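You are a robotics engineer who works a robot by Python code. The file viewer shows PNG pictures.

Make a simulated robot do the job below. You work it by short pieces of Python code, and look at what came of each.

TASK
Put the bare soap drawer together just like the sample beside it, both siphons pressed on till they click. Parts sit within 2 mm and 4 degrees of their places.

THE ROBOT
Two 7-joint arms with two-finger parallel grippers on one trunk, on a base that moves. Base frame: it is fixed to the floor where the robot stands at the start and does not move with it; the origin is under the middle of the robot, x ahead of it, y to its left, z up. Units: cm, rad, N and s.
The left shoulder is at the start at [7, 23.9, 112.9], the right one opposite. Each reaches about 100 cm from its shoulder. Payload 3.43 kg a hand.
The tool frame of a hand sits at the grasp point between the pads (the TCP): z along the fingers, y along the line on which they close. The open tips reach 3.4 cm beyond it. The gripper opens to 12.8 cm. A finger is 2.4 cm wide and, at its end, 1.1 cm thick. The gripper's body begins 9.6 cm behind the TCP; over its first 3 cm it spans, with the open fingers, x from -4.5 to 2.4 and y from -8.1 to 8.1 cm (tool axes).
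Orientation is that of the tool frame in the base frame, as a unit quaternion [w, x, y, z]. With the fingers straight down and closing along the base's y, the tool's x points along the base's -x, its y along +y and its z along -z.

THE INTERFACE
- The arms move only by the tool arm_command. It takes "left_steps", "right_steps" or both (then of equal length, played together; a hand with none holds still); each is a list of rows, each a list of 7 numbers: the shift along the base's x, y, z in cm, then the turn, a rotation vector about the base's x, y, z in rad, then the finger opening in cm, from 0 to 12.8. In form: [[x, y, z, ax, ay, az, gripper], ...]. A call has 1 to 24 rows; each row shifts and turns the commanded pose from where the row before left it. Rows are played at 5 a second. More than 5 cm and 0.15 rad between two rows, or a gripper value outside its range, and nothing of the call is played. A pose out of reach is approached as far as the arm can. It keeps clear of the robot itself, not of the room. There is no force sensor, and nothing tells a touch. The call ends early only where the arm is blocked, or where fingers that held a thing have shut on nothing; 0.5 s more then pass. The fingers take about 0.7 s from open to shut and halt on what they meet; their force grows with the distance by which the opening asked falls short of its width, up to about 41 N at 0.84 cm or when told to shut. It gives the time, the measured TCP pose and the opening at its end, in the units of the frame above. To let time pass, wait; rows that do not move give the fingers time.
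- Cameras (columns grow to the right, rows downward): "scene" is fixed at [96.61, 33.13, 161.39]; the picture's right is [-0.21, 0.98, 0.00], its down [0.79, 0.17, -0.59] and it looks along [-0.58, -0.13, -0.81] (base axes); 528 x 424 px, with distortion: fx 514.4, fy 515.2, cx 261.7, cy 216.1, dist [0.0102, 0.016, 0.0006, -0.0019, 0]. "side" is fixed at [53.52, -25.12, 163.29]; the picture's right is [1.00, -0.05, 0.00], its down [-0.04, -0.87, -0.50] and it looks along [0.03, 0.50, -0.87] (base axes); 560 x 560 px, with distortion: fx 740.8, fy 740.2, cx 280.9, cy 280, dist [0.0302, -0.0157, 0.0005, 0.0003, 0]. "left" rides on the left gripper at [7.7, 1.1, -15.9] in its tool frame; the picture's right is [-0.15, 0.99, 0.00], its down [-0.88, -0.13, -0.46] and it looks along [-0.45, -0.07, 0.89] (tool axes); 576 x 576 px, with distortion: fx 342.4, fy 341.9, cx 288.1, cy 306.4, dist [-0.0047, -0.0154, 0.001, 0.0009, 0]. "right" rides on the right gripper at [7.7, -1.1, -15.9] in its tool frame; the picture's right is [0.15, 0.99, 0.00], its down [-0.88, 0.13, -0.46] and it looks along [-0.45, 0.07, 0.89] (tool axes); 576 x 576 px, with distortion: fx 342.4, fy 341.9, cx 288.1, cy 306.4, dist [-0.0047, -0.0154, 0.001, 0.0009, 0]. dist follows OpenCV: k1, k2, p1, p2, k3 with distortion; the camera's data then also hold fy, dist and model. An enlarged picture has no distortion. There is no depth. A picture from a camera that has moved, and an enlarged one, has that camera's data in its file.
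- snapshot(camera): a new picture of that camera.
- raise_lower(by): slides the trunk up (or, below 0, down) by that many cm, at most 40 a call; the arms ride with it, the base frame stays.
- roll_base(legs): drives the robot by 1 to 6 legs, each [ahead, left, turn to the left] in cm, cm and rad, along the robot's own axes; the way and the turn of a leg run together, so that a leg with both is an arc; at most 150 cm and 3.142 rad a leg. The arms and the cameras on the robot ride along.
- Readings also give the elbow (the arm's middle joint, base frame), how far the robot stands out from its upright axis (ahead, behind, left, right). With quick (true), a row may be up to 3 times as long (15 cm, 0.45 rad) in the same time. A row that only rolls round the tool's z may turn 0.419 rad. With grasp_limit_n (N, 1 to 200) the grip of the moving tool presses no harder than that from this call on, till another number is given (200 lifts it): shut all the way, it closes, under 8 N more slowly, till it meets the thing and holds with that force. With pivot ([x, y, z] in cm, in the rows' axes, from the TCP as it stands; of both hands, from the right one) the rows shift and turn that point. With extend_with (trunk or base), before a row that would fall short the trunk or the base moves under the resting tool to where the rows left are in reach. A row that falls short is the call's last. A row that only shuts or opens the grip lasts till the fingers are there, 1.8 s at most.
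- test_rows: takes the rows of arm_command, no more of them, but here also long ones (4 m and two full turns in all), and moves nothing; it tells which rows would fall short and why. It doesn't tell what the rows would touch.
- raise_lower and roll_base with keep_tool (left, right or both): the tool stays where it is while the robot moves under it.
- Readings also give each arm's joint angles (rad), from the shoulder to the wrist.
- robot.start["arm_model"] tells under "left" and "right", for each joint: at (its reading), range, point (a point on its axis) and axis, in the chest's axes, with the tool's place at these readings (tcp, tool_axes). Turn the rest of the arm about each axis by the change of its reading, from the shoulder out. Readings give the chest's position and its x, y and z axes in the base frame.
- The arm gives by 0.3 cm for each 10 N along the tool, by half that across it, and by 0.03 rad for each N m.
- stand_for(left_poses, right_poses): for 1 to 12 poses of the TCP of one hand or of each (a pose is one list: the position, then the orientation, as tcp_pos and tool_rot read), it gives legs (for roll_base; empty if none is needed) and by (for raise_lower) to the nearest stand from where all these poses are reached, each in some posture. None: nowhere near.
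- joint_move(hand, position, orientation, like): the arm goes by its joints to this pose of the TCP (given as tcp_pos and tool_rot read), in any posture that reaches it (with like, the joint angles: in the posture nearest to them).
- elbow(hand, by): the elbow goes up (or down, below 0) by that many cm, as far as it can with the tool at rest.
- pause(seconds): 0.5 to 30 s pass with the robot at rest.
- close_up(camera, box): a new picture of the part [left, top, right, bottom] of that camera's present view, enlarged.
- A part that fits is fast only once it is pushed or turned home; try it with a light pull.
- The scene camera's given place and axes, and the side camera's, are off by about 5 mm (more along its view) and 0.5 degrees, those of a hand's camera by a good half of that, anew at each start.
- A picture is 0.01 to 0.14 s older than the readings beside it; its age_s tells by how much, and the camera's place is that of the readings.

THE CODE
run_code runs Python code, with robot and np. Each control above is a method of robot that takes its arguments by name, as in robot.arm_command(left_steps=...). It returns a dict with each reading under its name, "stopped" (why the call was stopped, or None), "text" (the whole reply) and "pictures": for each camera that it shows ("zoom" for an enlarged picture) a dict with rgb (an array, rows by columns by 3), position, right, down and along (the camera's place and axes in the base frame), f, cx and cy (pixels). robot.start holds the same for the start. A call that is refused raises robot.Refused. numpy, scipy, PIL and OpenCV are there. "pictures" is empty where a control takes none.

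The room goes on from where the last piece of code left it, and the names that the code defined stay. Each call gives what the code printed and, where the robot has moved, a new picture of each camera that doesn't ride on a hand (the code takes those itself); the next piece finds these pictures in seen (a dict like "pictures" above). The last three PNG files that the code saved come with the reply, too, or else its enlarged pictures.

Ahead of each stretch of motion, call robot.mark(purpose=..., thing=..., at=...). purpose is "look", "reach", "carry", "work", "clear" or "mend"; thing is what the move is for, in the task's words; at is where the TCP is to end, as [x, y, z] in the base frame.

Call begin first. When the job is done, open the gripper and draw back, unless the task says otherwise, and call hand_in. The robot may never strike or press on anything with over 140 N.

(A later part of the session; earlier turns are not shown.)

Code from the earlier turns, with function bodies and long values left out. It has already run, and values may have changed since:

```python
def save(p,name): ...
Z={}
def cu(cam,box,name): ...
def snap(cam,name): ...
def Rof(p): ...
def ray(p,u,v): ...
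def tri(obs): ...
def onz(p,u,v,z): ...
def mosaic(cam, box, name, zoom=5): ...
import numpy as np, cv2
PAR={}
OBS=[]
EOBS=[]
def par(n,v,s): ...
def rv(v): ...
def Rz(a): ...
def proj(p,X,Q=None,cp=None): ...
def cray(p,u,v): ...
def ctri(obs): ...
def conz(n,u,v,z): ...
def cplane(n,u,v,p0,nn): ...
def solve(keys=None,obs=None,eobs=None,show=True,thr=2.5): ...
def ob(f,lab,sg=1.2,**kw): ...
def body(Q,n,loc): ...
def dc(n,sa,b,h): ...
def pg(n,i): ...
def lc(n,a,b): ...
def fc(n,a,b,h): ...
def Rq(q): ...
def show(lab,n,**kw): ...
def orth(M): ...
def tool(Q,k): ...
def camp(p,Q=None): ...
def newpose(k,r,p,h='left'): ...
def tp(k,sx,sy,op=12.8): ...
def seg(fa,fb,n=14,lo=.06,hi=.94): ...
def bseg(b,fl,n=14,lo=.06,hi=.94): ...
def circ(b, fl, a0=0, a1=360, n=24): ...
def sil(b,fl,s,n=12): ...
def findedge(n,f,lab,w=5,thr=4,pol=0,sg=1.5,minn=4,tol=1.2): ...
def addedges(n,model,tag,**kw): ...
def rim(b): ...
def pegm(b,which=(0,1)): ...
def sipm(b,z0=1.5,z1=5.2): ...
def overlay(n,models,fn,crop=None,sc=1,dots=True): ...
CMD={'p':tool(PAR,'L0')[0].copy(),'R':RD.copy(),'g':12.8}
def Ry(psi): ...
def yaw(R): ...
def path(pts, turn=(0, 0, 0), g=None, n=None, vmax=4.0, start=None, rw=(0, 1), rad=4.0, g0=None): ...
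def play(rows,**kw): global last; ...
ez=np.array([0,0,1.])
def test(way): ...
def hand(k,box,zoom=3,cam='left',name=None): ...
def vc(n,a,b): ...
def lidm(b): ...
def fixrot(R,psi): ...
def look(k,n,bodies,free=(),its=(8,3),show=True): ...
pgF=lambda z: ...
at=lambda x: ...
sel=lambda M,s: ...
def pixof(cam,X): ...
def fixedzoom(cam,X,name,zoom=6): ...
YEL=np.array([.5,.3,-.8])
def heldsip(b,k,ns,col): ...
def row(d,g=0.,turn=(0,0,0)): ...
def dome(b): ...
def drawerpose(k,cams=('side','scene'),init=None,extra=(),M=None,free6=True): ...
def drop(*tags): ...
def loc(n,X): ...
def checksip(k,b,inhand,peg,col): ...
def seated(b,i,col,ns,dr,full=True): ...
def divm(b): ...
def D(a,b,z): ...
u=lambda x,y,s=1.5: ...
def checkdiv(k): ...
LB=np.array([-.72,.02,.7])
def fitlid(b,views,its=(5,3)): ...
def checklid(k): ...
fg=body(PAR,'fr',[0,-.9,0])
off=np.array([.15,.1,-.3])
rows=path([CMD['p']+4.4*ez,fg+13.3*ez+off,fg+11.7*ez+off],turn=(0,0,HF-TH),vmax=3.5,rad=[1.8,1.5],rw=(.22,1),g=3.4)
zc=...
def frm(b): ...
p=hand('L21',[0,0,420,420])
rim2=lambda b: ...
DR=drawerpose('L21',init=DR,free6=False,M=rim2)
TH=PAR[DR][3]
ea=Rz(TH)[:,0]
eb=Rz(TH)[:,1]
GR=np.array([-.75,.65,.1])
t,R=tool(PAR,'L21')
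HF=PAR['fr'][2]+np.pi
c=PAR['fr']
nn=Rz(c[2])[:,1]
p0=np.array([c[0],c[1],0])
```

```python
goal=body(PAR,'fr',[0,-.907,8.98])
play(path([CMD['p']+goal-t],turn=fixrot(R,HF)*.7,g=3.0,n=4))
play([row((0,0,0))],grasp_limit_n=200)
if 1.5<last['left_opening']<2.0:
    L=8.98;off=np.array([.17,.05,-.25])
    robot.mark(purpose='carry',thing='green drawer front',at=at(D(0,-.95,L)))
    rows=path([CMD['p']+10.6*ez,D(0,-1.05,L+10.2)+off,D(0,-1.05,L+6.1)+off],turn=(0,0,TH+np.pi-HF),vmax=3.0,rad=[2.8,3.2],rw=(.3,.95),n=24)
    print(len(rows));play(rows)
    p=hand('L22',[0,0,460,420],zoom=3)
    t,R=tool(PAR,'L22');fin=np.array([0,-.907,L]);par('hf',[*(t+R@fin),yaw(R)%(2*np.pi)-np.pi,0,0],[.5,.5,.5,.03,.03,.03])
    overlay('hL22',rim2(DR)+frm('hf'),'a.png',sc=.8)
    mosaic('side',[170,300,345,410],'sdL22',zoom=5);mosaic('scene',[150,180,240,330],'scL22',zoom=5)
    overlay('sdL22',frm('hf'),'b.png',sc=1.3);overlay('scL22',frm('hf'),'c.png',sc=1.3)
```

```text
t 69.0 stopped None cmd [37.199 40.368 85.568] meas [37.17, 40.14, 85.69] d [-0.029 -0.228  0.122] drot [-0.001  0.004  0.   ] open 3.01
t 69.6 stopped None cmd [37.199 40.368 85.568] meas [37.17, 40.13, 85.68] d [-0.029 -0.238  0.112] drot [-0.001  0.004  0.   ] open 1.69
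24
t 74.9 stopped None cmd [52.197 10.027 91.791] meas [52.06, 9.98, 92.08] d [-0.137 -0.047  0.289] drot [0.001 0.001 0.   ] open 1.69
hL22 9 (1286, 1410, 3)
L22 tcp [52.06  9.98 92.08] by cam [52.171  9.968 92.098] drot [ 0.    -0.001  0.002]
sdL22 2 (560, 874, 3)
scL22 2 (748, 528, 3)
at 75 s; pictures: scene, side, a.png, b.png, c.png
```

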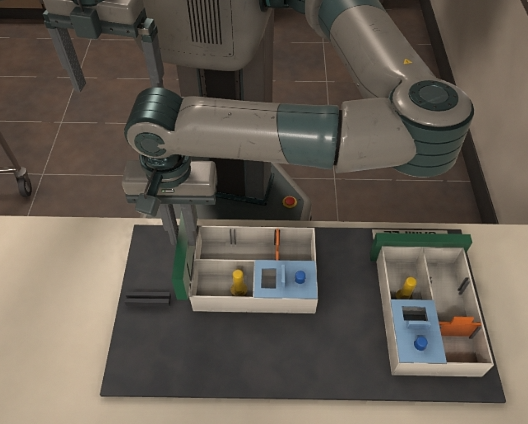

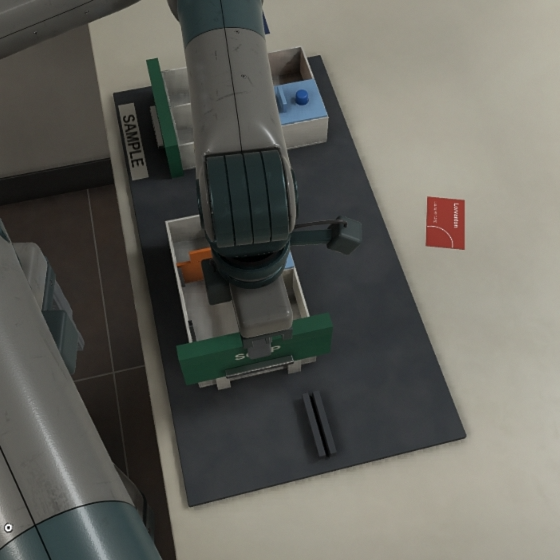

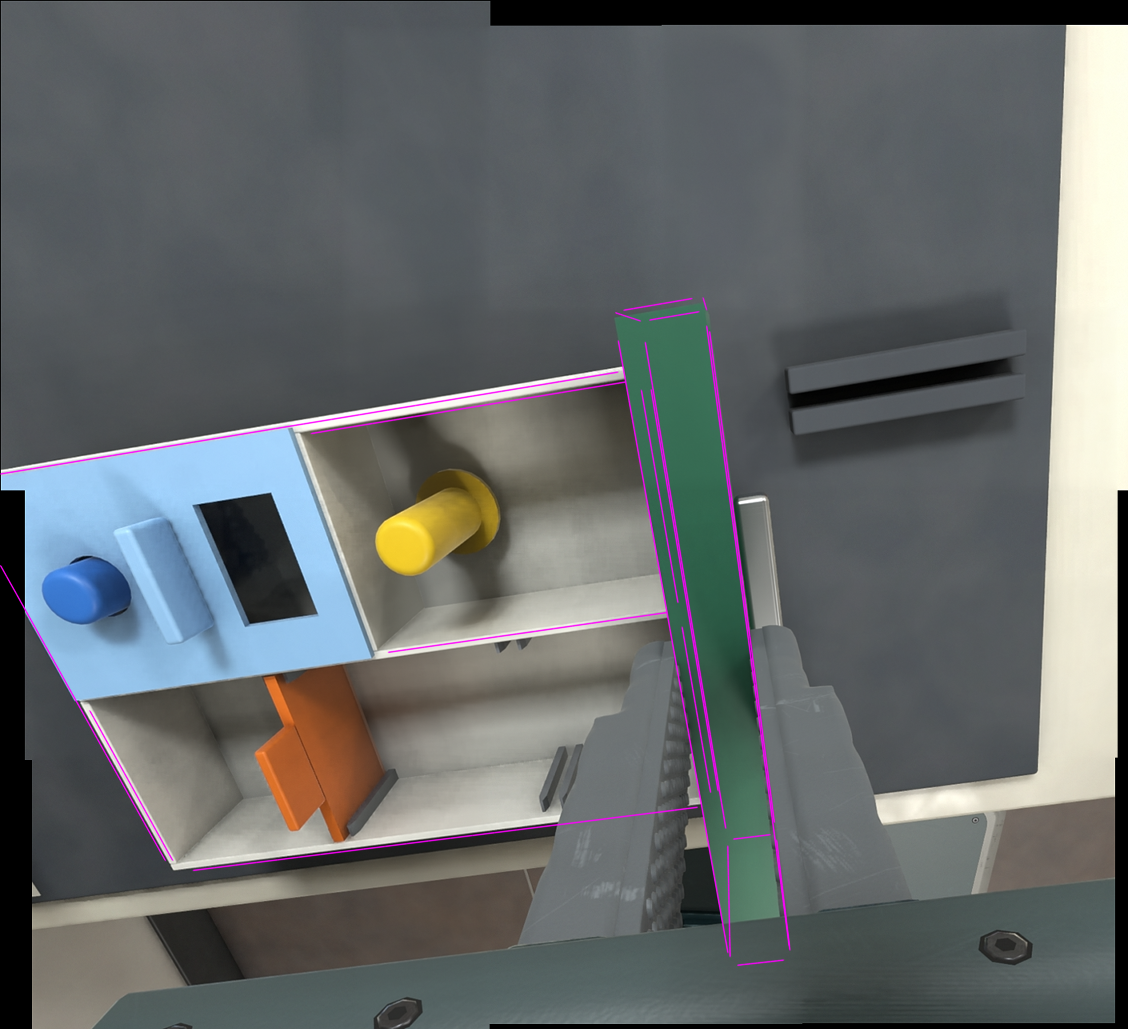

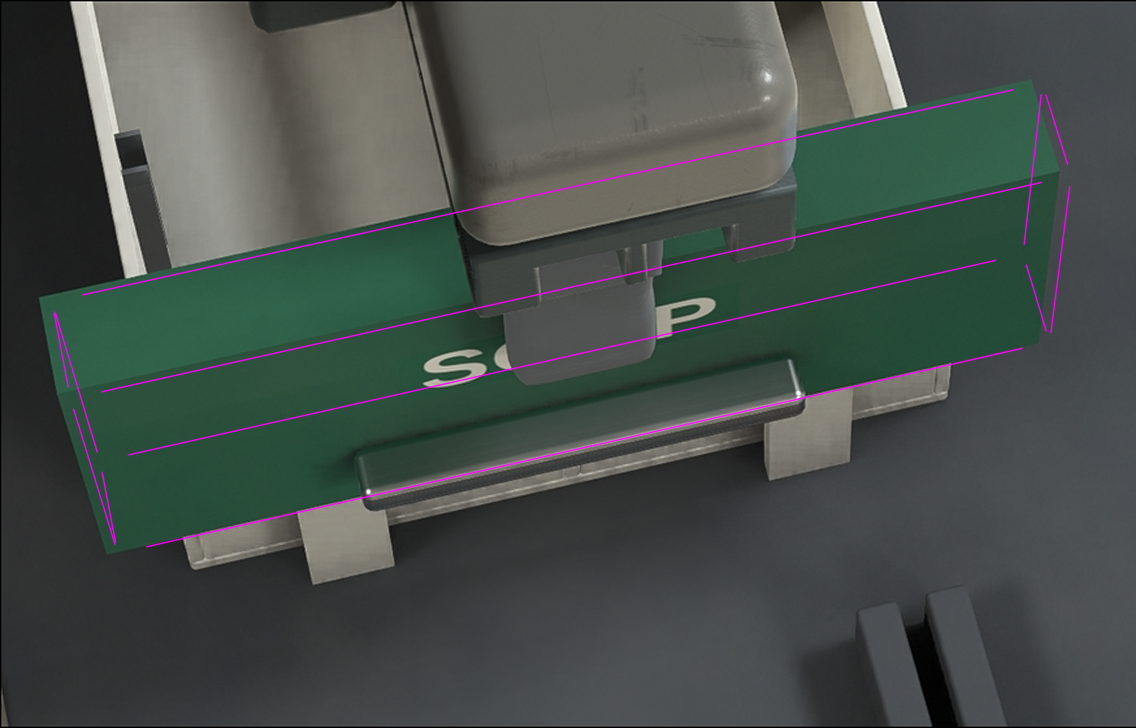

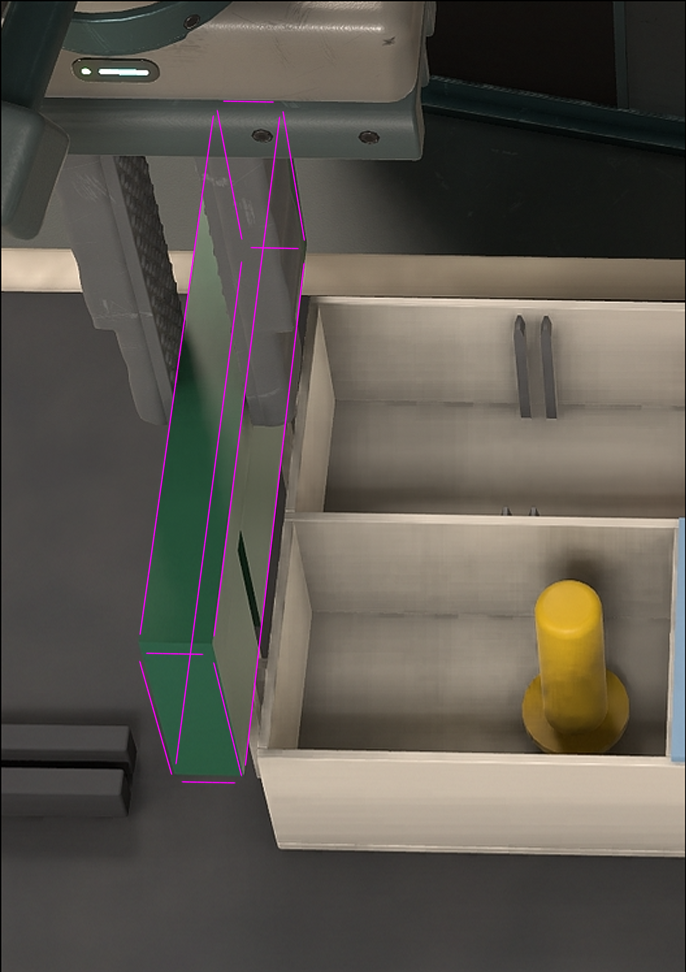

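```python
look('L22','hL22',[(DR,sel(rim(DR),'o1 o2 o3 L2 F1'),dict(thr=6,minn=6))],its=(8,3),show=False)
n0=len(OBS);s=1.3
ob(fc('hf',-1,0,1),'hf',sg=1.5,sdL22=u(39,298,s));ob(fc('hf',1,0,1),'hf',sg=1.5,sdL22=u(1031,80,s),scL22=u(211,644,s),hL22=u(614,318,.8))
ob(fc('hf',1,1,1),'hf',sg=1.5,sdL22=u(1060,171,s),scL22=u(138,642,s),hL22=u(707,303,.8));ob(fc('hf',-1,1,0),'hf',sg=1.5,sdL22=u(107,554,s))
ob(fc('hf',1,1,0),'hf',sg=1.5,sdL22=u(1039,343,s),scL22=u(175,773,s));ob(fc('hf',1,0,0),'hf',sg=1.5,scL22=u(243,775,s))
solve(keys=['hf'],obs=OBS[n0:],eobs=[],show=False)
def fitfront(b,k,obs=[],its=(4,3)):
    for w in its:
        addedges('sd'+k,sel(frm(b),'x01 x10 yL1 yR1 zL1 zR1'),b,w=w,pol=GR,thr=1.5)
        addedges('sc'+k,sel(frm(b),'x11 zR1 yR0 zR0'),b,w=w,pol=GR,thr=1.5)
        if 'h'+k in Z: addedges('h'+k,sel(frm(b),'x01 x11 yR1'),b,w=w,pol=GR,thr=1.5)
        solve(keys=[b],obs=obs,eobs=[e for e in EOBS if e[5].startswith(b+':')],show=w==its[-1])
    for l in [(4.5,0,0),(-4.5,0,0),(0,0,0),(0,0,6.84)]: print(l,loc(DR,body(PAR,b,l)))
fitfront('hf','L22',OBS[n0:])
t,R=tool(PAR,'L22');fin=(PAR['hf'][:3]-t)@R;print(loc(DR,t),fixrot(R,TH+np.pi),fin)
def rimcheck(ns):
  for m in ns:
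    es=[findedge(m,q[1],q[0],w=4,pol=q[2],thr=6,minn=5) for q in rim2(DR)];cp=camp(Z[m])
    print(m,[(e[5],round(float(np.sum((proj(Z[m],e[1](PAR,cp[0]))-e[2])*e[3],1).mean()),2)) for e in es if e])
rimcheck(['sdL22','scL22'])
overlay('scL22',frm('hf')+rim2(DR),'c.png',sc=1.3)
p=mosaic('right',[340,265,460,420],'r22',zoom=5);save(p,'b.png')
```

```text
rms 0.3806490836087875
rms 0.3816861617176656
rms 0.6247747983823105
  edge scL22 hf:yR0 1.05 0.1
  edge scL22 hf:x11 -1.07 0.24
  edge hL22 hf:x11 1.1 0.13
rms 0.4803012929199847
hf [51.7116 10.8436 83.2117  0.1901 -0.0124 -0.0045] +- [0.009 0.011 0.016 0.001 0.002 0.002]
  edge scL22 hf:yR0 1.08 0.09
  edge scL22 hf:x11 -1.07 0.24
  edge hL22 hf:x11 1.1 0.12
rms 0.4811746667276851
(4.5, 0, 0) [ 4.355 -0.144  6.261]
(-4.5, 0, 0) [-4.645 -0.133  6.242]
(0, 0, 0) [-0.145 -0.139  6.251]
(0, 0, 6.84) [-0.16  -0.049 13.09 ]
[-0.011 -0.978 15.128] [-0.004 -0.006 -0.   ] [-0.085 -0.792  8.882]
sdL22 [('o3', -0.41)]
scL22 [('o0', 0.27), ('o1', -0.45), ('o3', 0.45), ('F1', -0.03), ('F3', 0.22)]
r22 4 (776, 601, 3)
at 75 s; pictures: c.png, b.png
```

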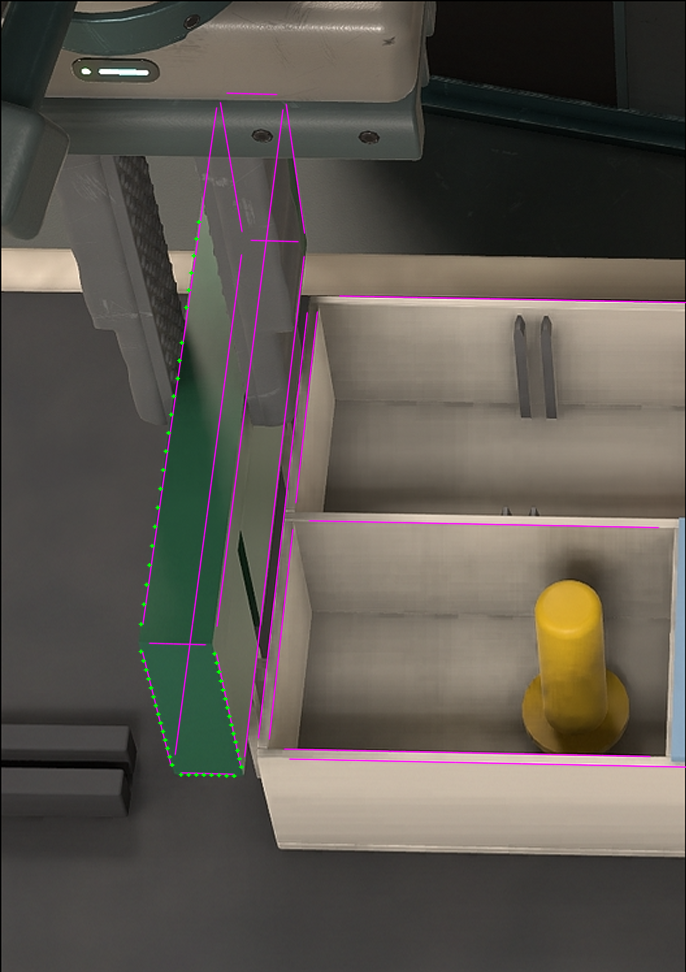

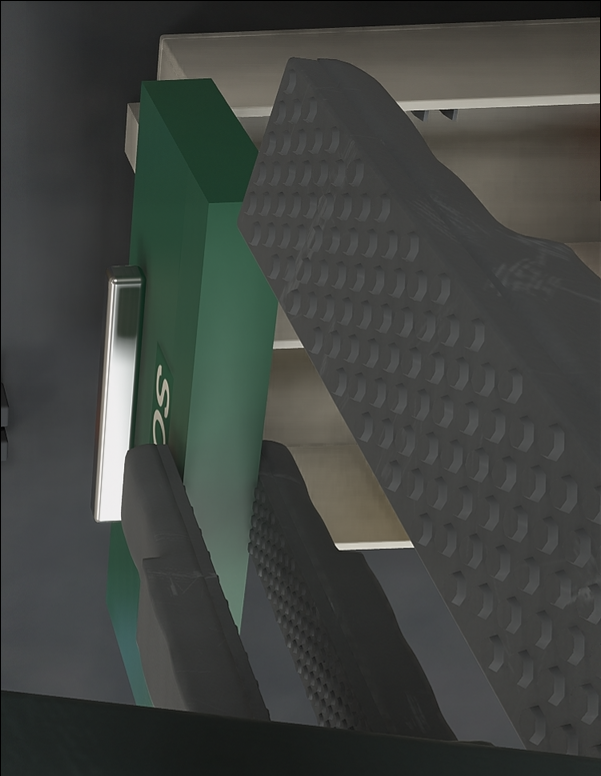

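```python
c=0.14*ea-0.04*eb
play([row(c*.6-0.3*ez,turn=.007*ea),row(c*.4-0.35*ez,turn=.004*ea)])
def checkfront(k,handpic=True):
    p=hand(k,[0,40,460,400],zoom=3);n='h'+k
    look(k,n,[(DR,sel(rim(DR),'o1 o2 o3 L2 F1'),dict(thr=6,minn=6))],its=(8,3),show=False)
    t,R=tool(PAR,k);b='f'+k;par(b,[*(t+R@fin),yaw(R)%(2*np.pi)-np.pi,0,0],[.5,.5,.5,.03,.03,.03])
    print('by tool',loc(DR,t+R@fin),fixrot(R,TH+np.pi))
    mosaic('side',[170,300,345,410],'sd'+k,zoom=5);mosaic('scene',[150,180,240,330],'sc'+k,zoom=5)
    fitfront(b,k,its=(7,4,3));rimcheck(['sd'+k,'sc'+k])
    overlay('sd'+k,frm(b),'b.png',sc=1.1);overlay('sc'+k,[],'c.png',sc=1.2,dots=False)
checkfront('L23')
```

```text
t 75.8 stopped None cmd [52.343 10.014 91.141] meas [52.32, 9.78, 91.53] d [-0.023 -0.234  0.389] drot [-0.002  0.002  0.   ] open 1.69
hL23 6 (1096, 1394, 3)
L23 tcp [52.32  9.78 91.53] by cam [52.432  9.776 91.58 ] drot [ 0.001 -0.001  0.002]
  edge hL23 dL21:o1 -1.4 0.35
  edge hL23 dL21:F1 1.29 0.29
rms 0.6684610049400563
  edge hL23 dL21:o1 -1.41 0.35
  edge hL23 dL21:F1 1.28 0.28
rms 0.6722791253845428
by tool [ 0.071 -0.245  5.633] [-0.012 -0.009 -0.001]
sdL23 2 (560, 874, 3)
scL23 2 (748, 528, 3)
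  edge scL23 fL23:x11 -1.79 0.11
  edge scL23 fL23:zR0 0.9 0.44
  edge hL23 fL23:x11 2.06 0.43
rms 0.7195511895609334
  edge scL23 fL23:x11 -1.56 0.18
  edge hL23 fL23:x01 0.84 0.66
  edge hL23 fL23:x11 1.75 0.28
rms 0.6443578097301742
fL23 [51.959  10.7888 82.5954  0.188  -0.0023 -0.0029] +- [0.011 0.014 0.02  0.001 0.002 0.002]
  edge scL23 fL23:x11 -1.52 0.18
  edge hL23 fL23:x01 0.9 0.69
  edge hL23 fL23:x11 1.78 0.26
rms 0.6364917627422285
(4.5, 0, 0) [ 4.587 -0.255  5.646]
(-4.5, 0, 0) [-4.413 -0.224  5.624]
(0, 0, 0) [ 0.087 -0.239  5.635]
(0, 0, 6.84) [ 0.07  -0.22  12.475]
sdL23 [('o3', -0.42), ('F1', -0.61)]
scL23 [('o0', 0.25), ('o1', -0.45), ('o3', 0.45), ('F1', -0.04), ('F3', 0.18)]
at 76 s; pictures: scene, side, b.png, c.png
```

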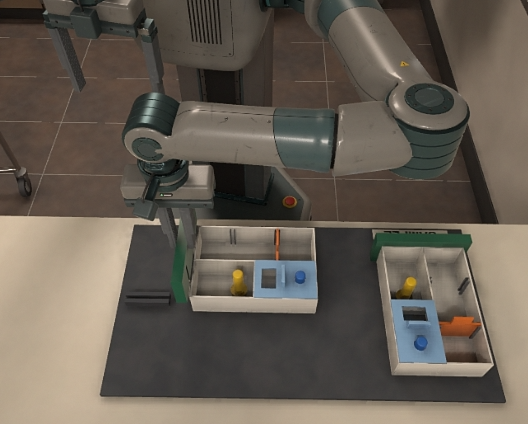

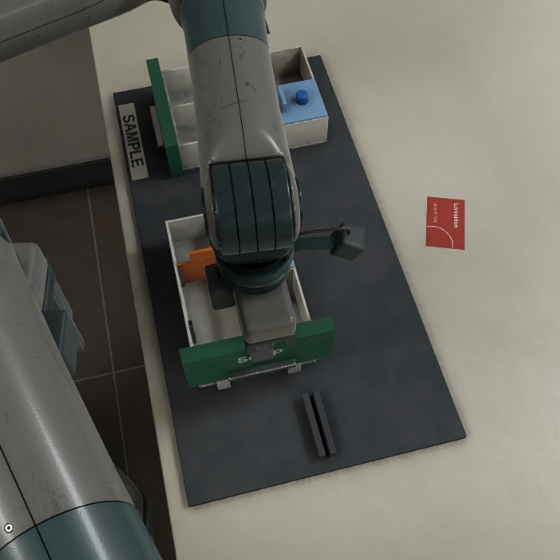

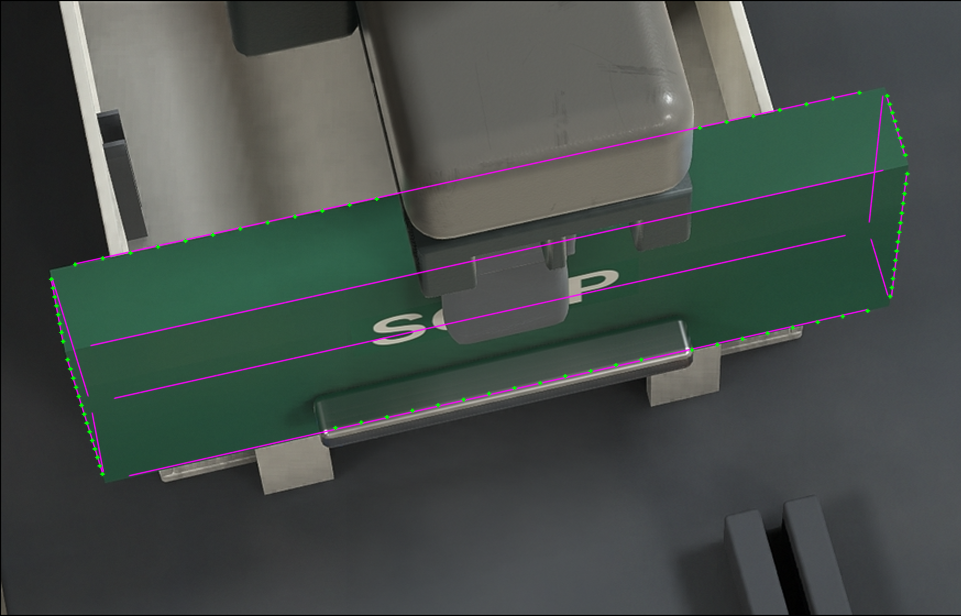

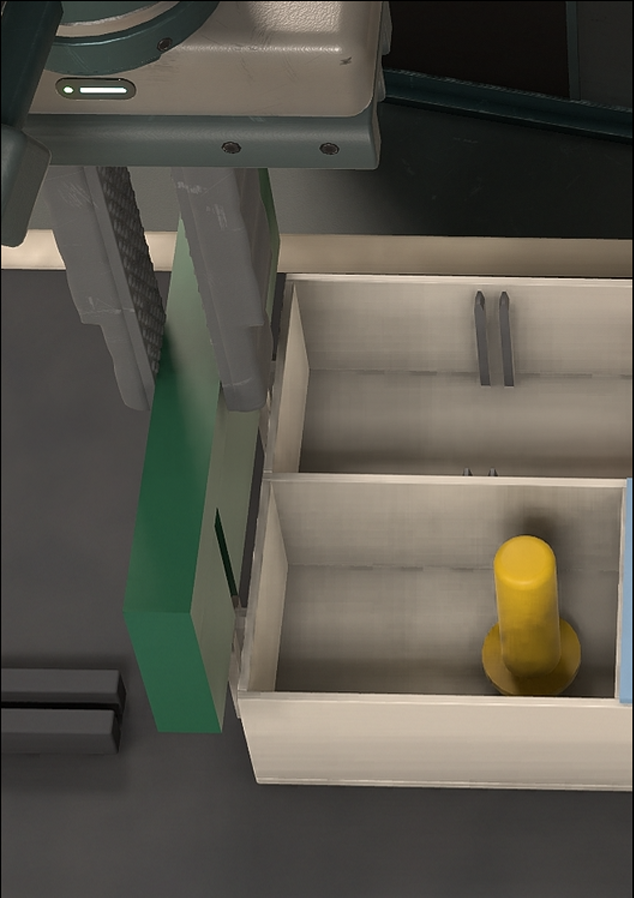

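```python
k='L23';b='fL23'
EOBS[:]=[e for e in EOBS if not(e[0]=='hL23' and e[5].startswith(b))]
for w in (4,3):
    addedges('sd'+k,sel(frm(b),'x01 yL1 yR1 zL1 zR1')+[('xb%d'%s_,bseg(b,lambda Q,s_=s_:((s_*5,-Q['fd'][1],0),(s_*8.5,-Q['fd'][1],0)))) for s_ in (1,-1)],b,w=w,pol=GR,thr=1.5)
    addedges('sc'+k,sel(frm(b),'x11 zR1 yR0 zR0'),b,w=w,pol=GR,thr=1.5)
    solve(keys=[b],obs=[],eobs=[e for e in EOBS if e[5].startswith(b+':')])
for l in [(4.5,0,0),(-4.5,0,0),(0,0,0),(0,0,6.84)]: print(l,loc(DR,body(PAR,b,l)))
drop('my');seated('my',1,YEL,['sideL21','sceneL21'],DR)
par('ml',[*D(3.66,16.41,4.83),TH,0,0],[.5,.5,.5,.03,.03,.03]);fitlid('ml',[('sideL21','e1 e2 e3'),('sceneL21','e0 e2 e3')]);print('my lid',loc(DR,PAR['ml'][:3]))
look(k,'hL23',[(DR,sel(rim(DR),'o1 o2 o3 L2 F1'),dict(thr=6,minn=6)),('myh',dome('my')+sipm('my',3,5.3)[:2],dict(pol=YEL)),('mlh',sel(lidm('ml'),'e2 e3'),dict(pol=LB))],its=(5,3))
t,R=tool(PAR,k);print(loc(DR,t),fixrot(R,TH+np.pi),(PAR[b][:3]-t)@R,(body(PAR,b,[0,0,6.84])-t)@R)
p=hand('R23',[330,255,576,400],zoom=4,cam='right')
look('R23','hR23',[(DR,sel(rim(DR),'o2 o3 L2 L3 o1'),dict(thr=6,minn=5))],its=(6,3))
overlay('hR23',frm(b)+rim2(DR),'a.png',crop=(0,0,500,580),sc=1.6);overlay('scL23',frm(b)+rim2(DR),'b.png',crop=(60,380,300,680),sc=3);overlay('hL23',frm(b)+rim2(DR),'c.png',sc=.8)
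```

```text
fL23 [51.9478 10.7392 82.6437  0.1904 -0.0028  0.0011] +- [0.011 0.012 0.019 0.001 0.002 0.002]
  edge scL23 fL23:yR0 1.3 0.03
rms 0.3198122764214504
fL23 [51.9479 10.7389 82.6441  0.1905 -0.0028  0.0012] +- [0.011 0.012 0.019 0.001 0.002 0.002]
  edge scL23 fL23:yR0 1.33 0.05
rms 0.32190482884083454
(4.5, 0, 0) [ 4.567 -0.29   5.676]
(-4.5, 0, 0) [-4.433 -0.282  5.691]
(0, 0, 0) [ 0.067 -0.286  5.683]
(0, 0, 6.84) [ 0.078 -0.269 12.523]
rms 0.3673507699285391
rms 0.36522972674513116
my [3.667 8.144 1.263]
rms 0.13884802202658228
ml [52.3155 27.8026 81.7754  0.1918  0.0076  0.0023] +- [0.007 0.009 0.025 0.002 0.005 0.007]
rms 0.13611629873889805
my lid [ 3.673 16.396  4.815]
  edge hL23 dL21:o1 -1.88 0.18
rms 0.5582482386348043
L23 [-0.0985  0.095  -0.0871  0.0015  0.0007  0.0002] +- [0.016 0.019 0.034 0.001 0.001 0.001]
  edge hL23 dL21:o1 -1.9 0.19
rms 0.5609961626332927
[ 0.226 -1.199 14.507] [-0.013 -0.009 -0.   ] [-0.1   -0.785  8.837] [-0.134 -0.902  1.998]
hR23 4 (585, 984, 3)
R23 tcp [ 35.94  -3.98 108.05] by cam [ 35.972  -4.037 108.225] drot [ 0.001  0.001 -0.002]
  edge hR23 dL21:o2 -1.7 0.1
rms 0.5394073498463096
R23 [ 0.0371  0.007   0.0184 -0.0003 -0.0011  0.0012] +- [0.049 0.061 0.062 0.001 0.002 0.001]
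rms 0.20389130245496445
at 76 s; pictures: a.png, b.png, c.png
```

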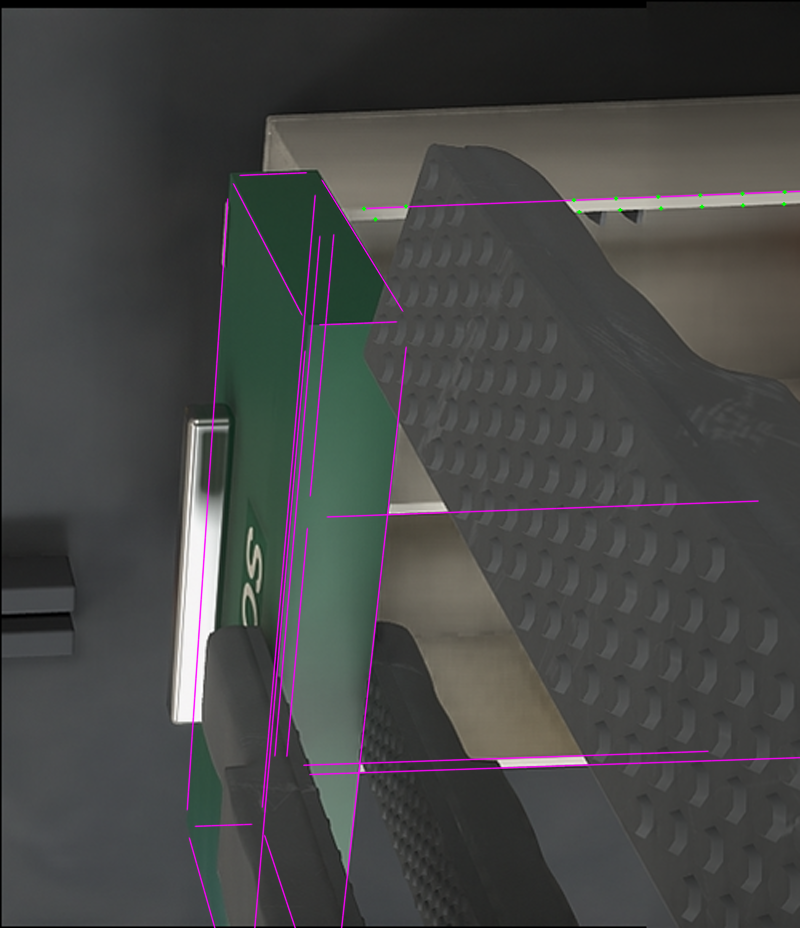

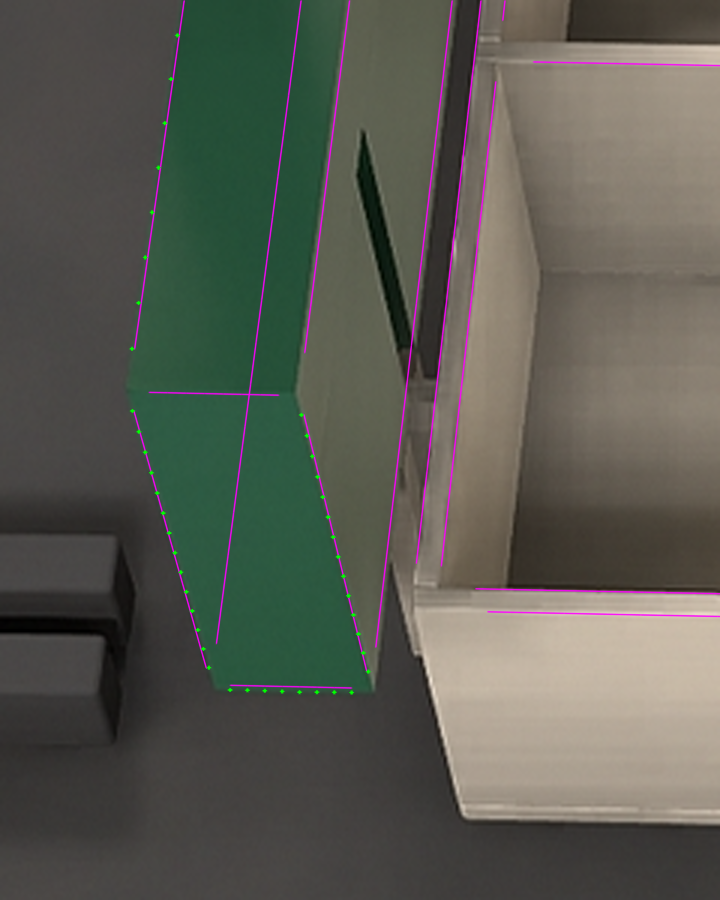

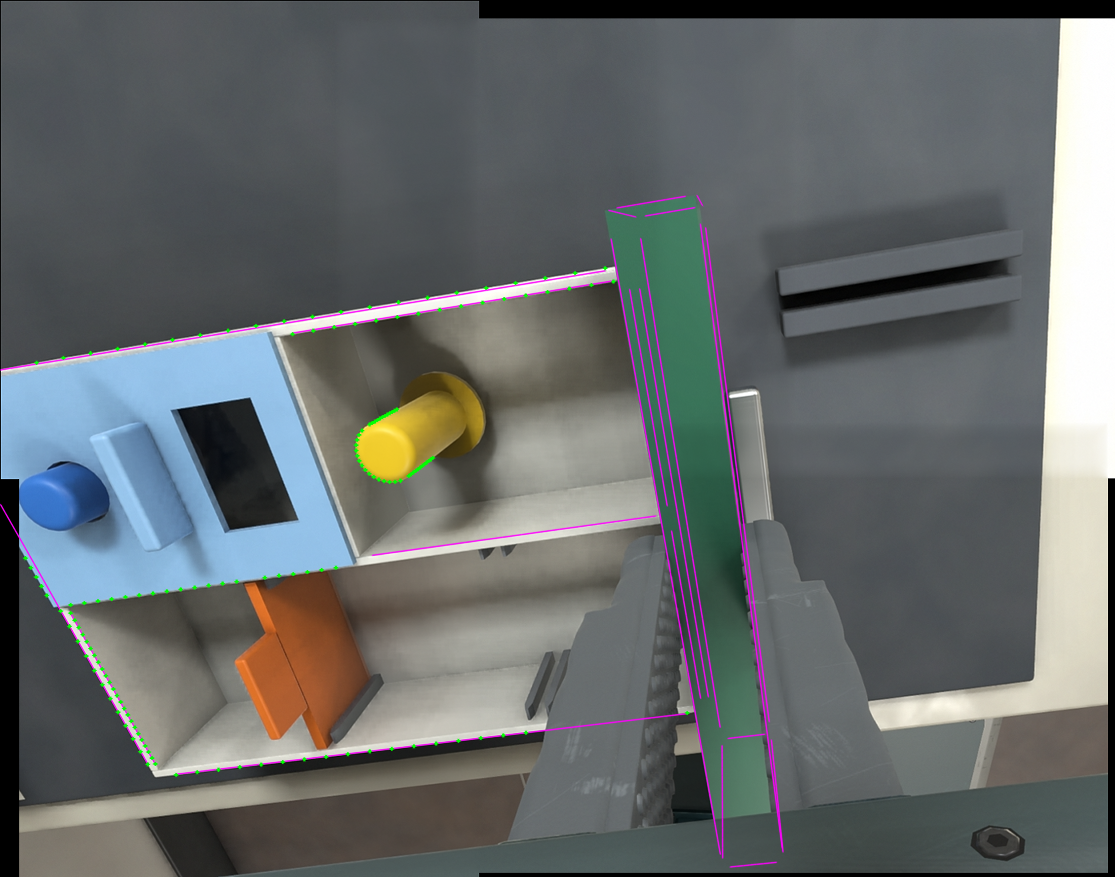

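```python
play([row(-0.06*ea+0.17*eb-0.17*ez)])
def checkfront(k,prev,d):
    b='f'+k;v=PAR[prev].copy();v[:3]+=d;par(b,v,[.5,.5,.5,.03,.03,.03])
    mosaic('side',[170,300,345,410],'sd'+k,zoom=5);mosaic('scene',[150,180,240,330],'sc'+k,zoom=5)
    for w in (9,4,3):
        addedges('sd'+k,sel(frm(b),'x01 yL1 yR1 zL1 zR1')+[('xb%d'%s_,bseg(b,lambda Q,s_=s_:((s_*5,-Q['fd'][1],0),(s_*8.5,-Q['fd'][1],0)))) for s_ in (1,-1)],b,w=w,pol=GR,thr=1.5)
        addedges('sc'+k,sel(frm(b),'x11 zR1 yR0 zR0'),b,w=w,pol=GR,thr=1.5)
        solve(keys=[b],obs=[],eobs=[e for e in EOBS if e[5].startswith(b+':')],show=w==3)
    for l in [(4.5,0,0),(-4.5,0,0),(0,0,0),(0,0,6.84)]: print(l,loc(DR,body(PAR,b,l)))
    rimcheck(['sd'+k,'sc'+k])
    overlay('sd'+k,frm(b),'b.png',sc=1.1);overlay('sc'+k,[],'c.png',sc=1.2,dots=False)
checkfront('L24','fL23',-0.06*ea+0.17*eb-0.17*ez)
```

```text
t 76.5 stopped None cmd [52.251 10.169 90.971] meas [52.09, 10.03, 91.17] d [-0.161 -0.139  0.199] drot [-0.002  0.002  0.002] open 1.69
sdL24 2 (560, 874, 3)
scL24 2 (748, 528, 3)
  edge scL24 fL24:yR0 1.41 0.07
rms 0.3334636512311765
  edge scL24 fL24:yR0 1.38 0.07
rms 0.3308917040205589
fL24 [51.8167 10.8643 82.4333  0.1911 -0.0027  0.0007] +- [0.011 0.012 0.019 0.001 0.002 0.002]
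  edge scL24 fL24:yR0 1.38 0.07
rms 0.3310036695078238
(4.5, 0, 0) [ 4.462 -0.14   5.467]
(-4.5, 0, 0) [-4.538 -0.137  5.478]
(0, 0, 0) [-0.038 -0.138  5.473]
(0, 0, 6.84) [-0.03  -0.121 12.313]
sdL24 [('o3', -0.42), ('F1', -0.63)]
scL24 [('o0', 0.23), ('o1', -0.45), ('o3', 0.45), ('F1', -0.04), ('F3', 0.18)]
at 76 s; pictures: scene, side, b.png, c.png
```

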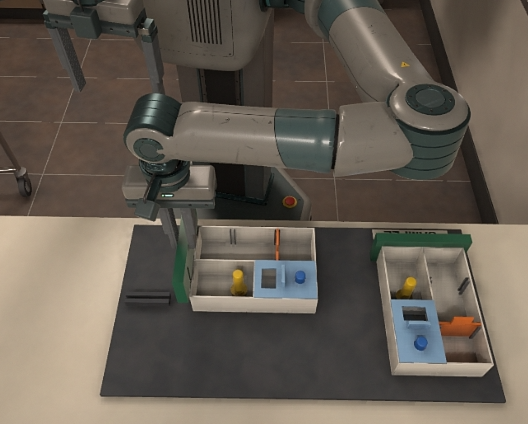

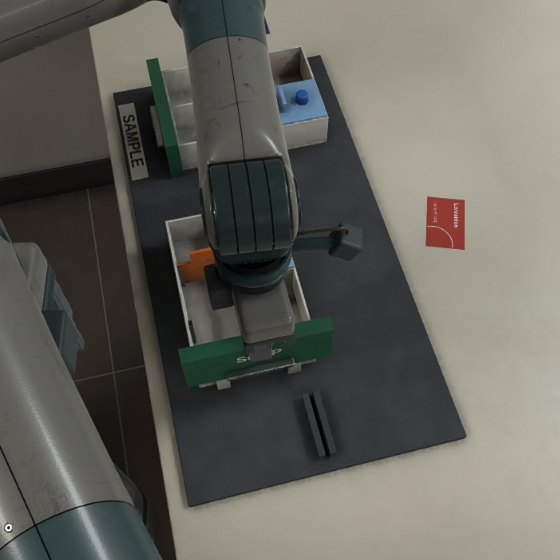

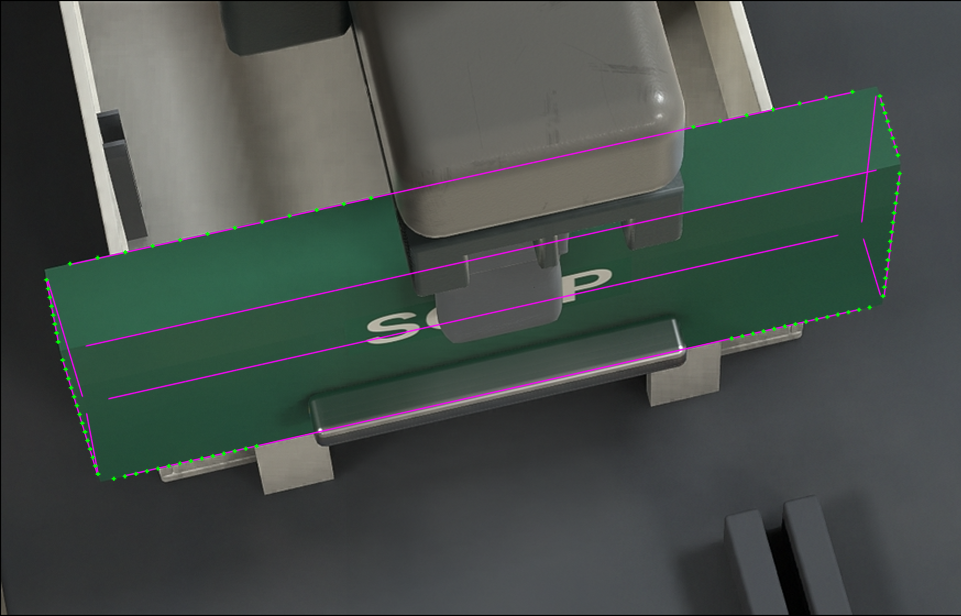

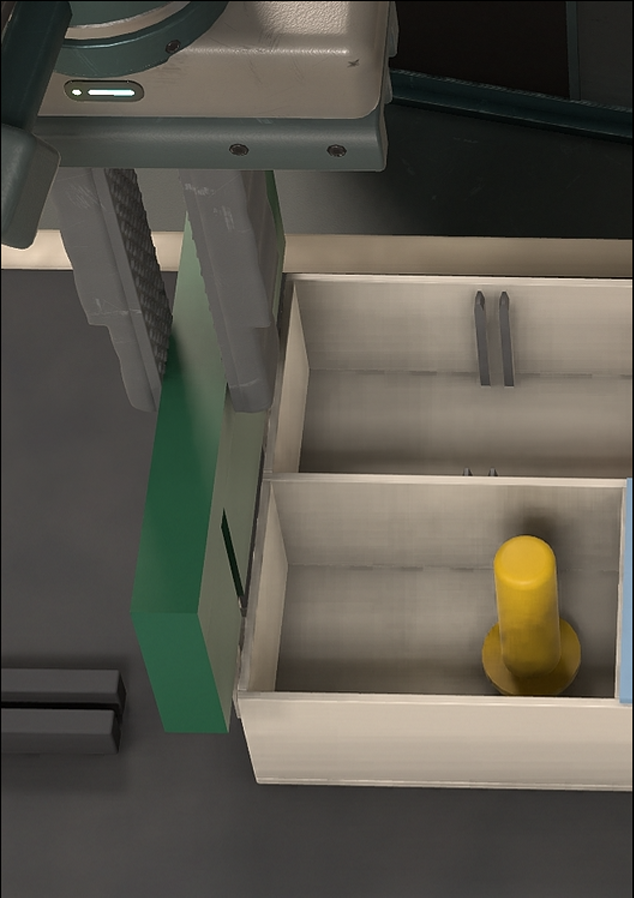

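```python
play([row(0.01*ea+0.04*eb-0.2*ez),row(0.04*eb-0.25*ez),row(-0.25*ez),row(-0.3*ez),row(-0.3*ez),row(-0.2*ez)])
checkfront('L25','fL24',0.08*eb-1.5*ez)
```

```text
t 78.1 stopped None cmd [52.246 10.25  89.471] meas [52.15, 10.22, 89.83] d [-0.096 -0.03   0.359] drot [-0.004  0.001  0.002] open 1.69
sdL25 2 (560, 874, 3)
scL25 2 (748, 528, 3)
  edge scL25 fL25:yR0 1.24 0.06
rms 0.32093337507441666
  edge scL25 fL25:yR0 1.25 0.05
rms 0.3197546590243671
fL25 [51.8537 11.0051 80.9992  0.1916 -0.006   0.0009] +- [0.011 0.012 0.019 0.001 0.002 0.002]
  edge scL25 fL25:yR0 1.25 0.05
rms 0.3193954543671531
(4.5, 0, 0) [ 4.525 -0.006  4.03 ]
(-4.5, 0, 0) [-4.475 -0.008  4.048]
(0, 0, 0) [ 0.025 -0.007  4.039]
(0, 0, 6.84) [ 0.039  0.032 10.878]
sdL25 [('o3', -0.31), ('F1', -0.77)]
scL25 [('o0', 1.99), ('o1', -0.51), ('o3', 0.49), ('L0', -3.11), ('F1', -0.17), ('F3', 0.22)]
at 78 s; pictures: scene, side, b.png, c.png
```

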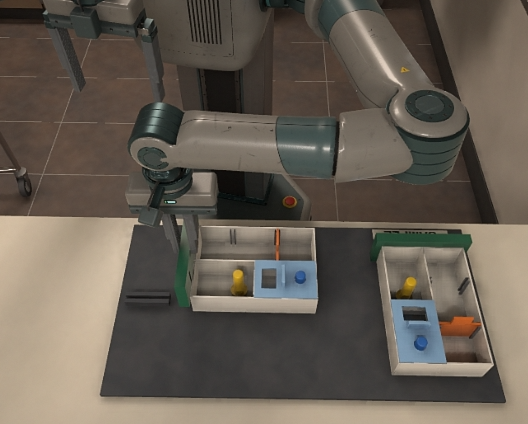

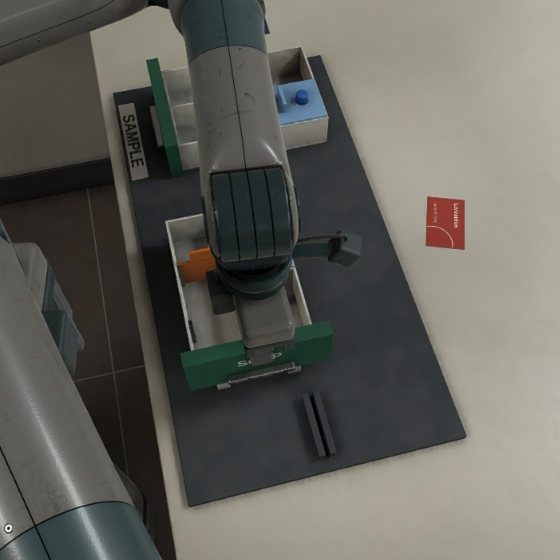

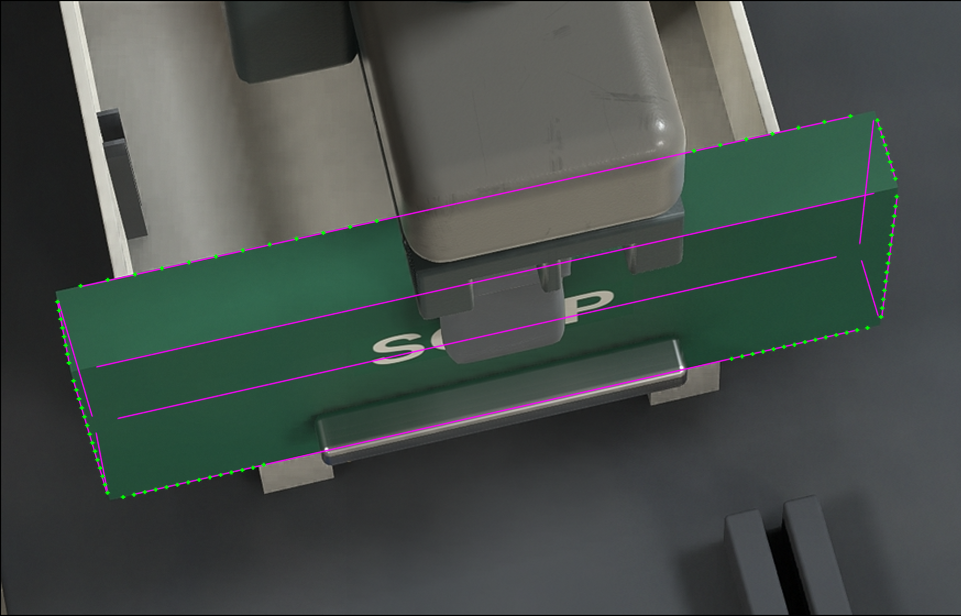

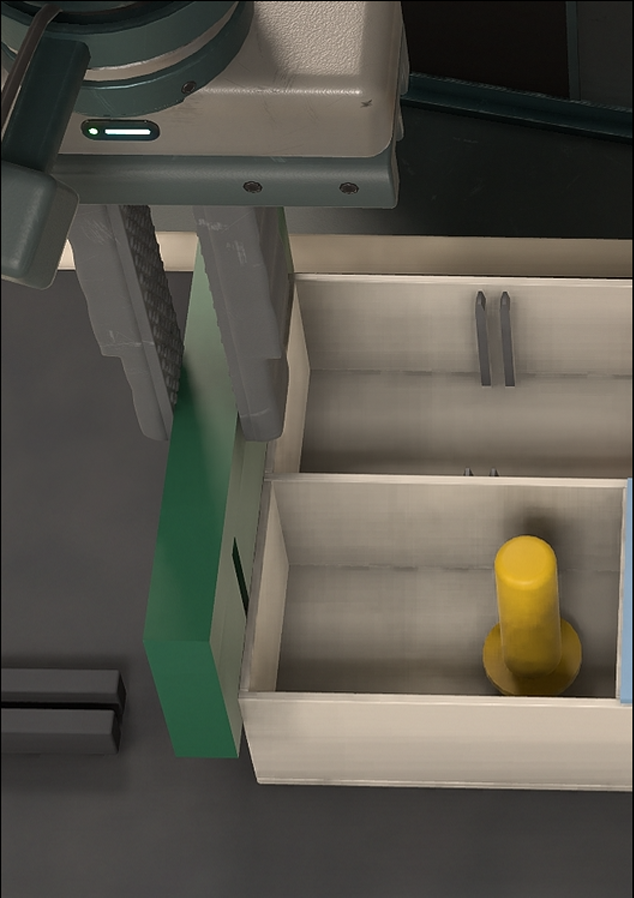

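```python
play([row(-0.02*eb-0.35*ez),row(-0.02*eb-0.65*ez),row(-0.8*ez),row(-0.8*ez),row(-0.75*ez),row(-0.55*ez),row(-0.38*ez)])
checkfront('L26','fL25',-3.94*ez)
p=hand('L26',[0,40,460,400],zoom=2);save(p,'a.png')
```

```text
t 79.9 stopped None cmd [52.254 10.211 85.191] meas [51.99, 10.3, 85.84] d [-0.264  0.089  0.649] drot [-0.004 -0.001 -0.004] open 1.69
sdL26 2 (560, 874, 3)
scL26 2 (748, 528, 3)
  edge scL26 fL26:yR0 1.23 0.16
rms 0.3003603062577119
  edge scL26 fL26:yR0 1.23 0.14
rms 0.3009453432803199
fL26 [51.7824 11.0898 76.9842  0.1907 -0.004  -0.0001] +- [0.011 0.012 0.021 0.001 0.002 0.002]
  edge scL26 fL26:yR0 1.24 0.14
rms 0.3012095099700199
(4.5, 0, 0) [4.471 0.087 0.021]
(-4.5, 0, 0) [-4.529  0.092  0.027]
(0, 0, 0) [-0.029  0.089  0.024]
(0, 0, 6.84) [-0.024  0.116  6.863]
sdL26 [('o1', 0.52), ('o3', -0.69), ('F1', -0.42)]
scL26 [('o1', -0.29), ('o3', 0.27), ('F1', 0.09), ('F3', 0.05)]
hL26 4 (730, 929, 3)
L26 tcp [51.99 10.3  85.84] by cam [52.18  10.174 85.862] drot [-0.002  0.     0.005]
at 80 s; pictures: scene, side, b.png, c.png, a.png
```

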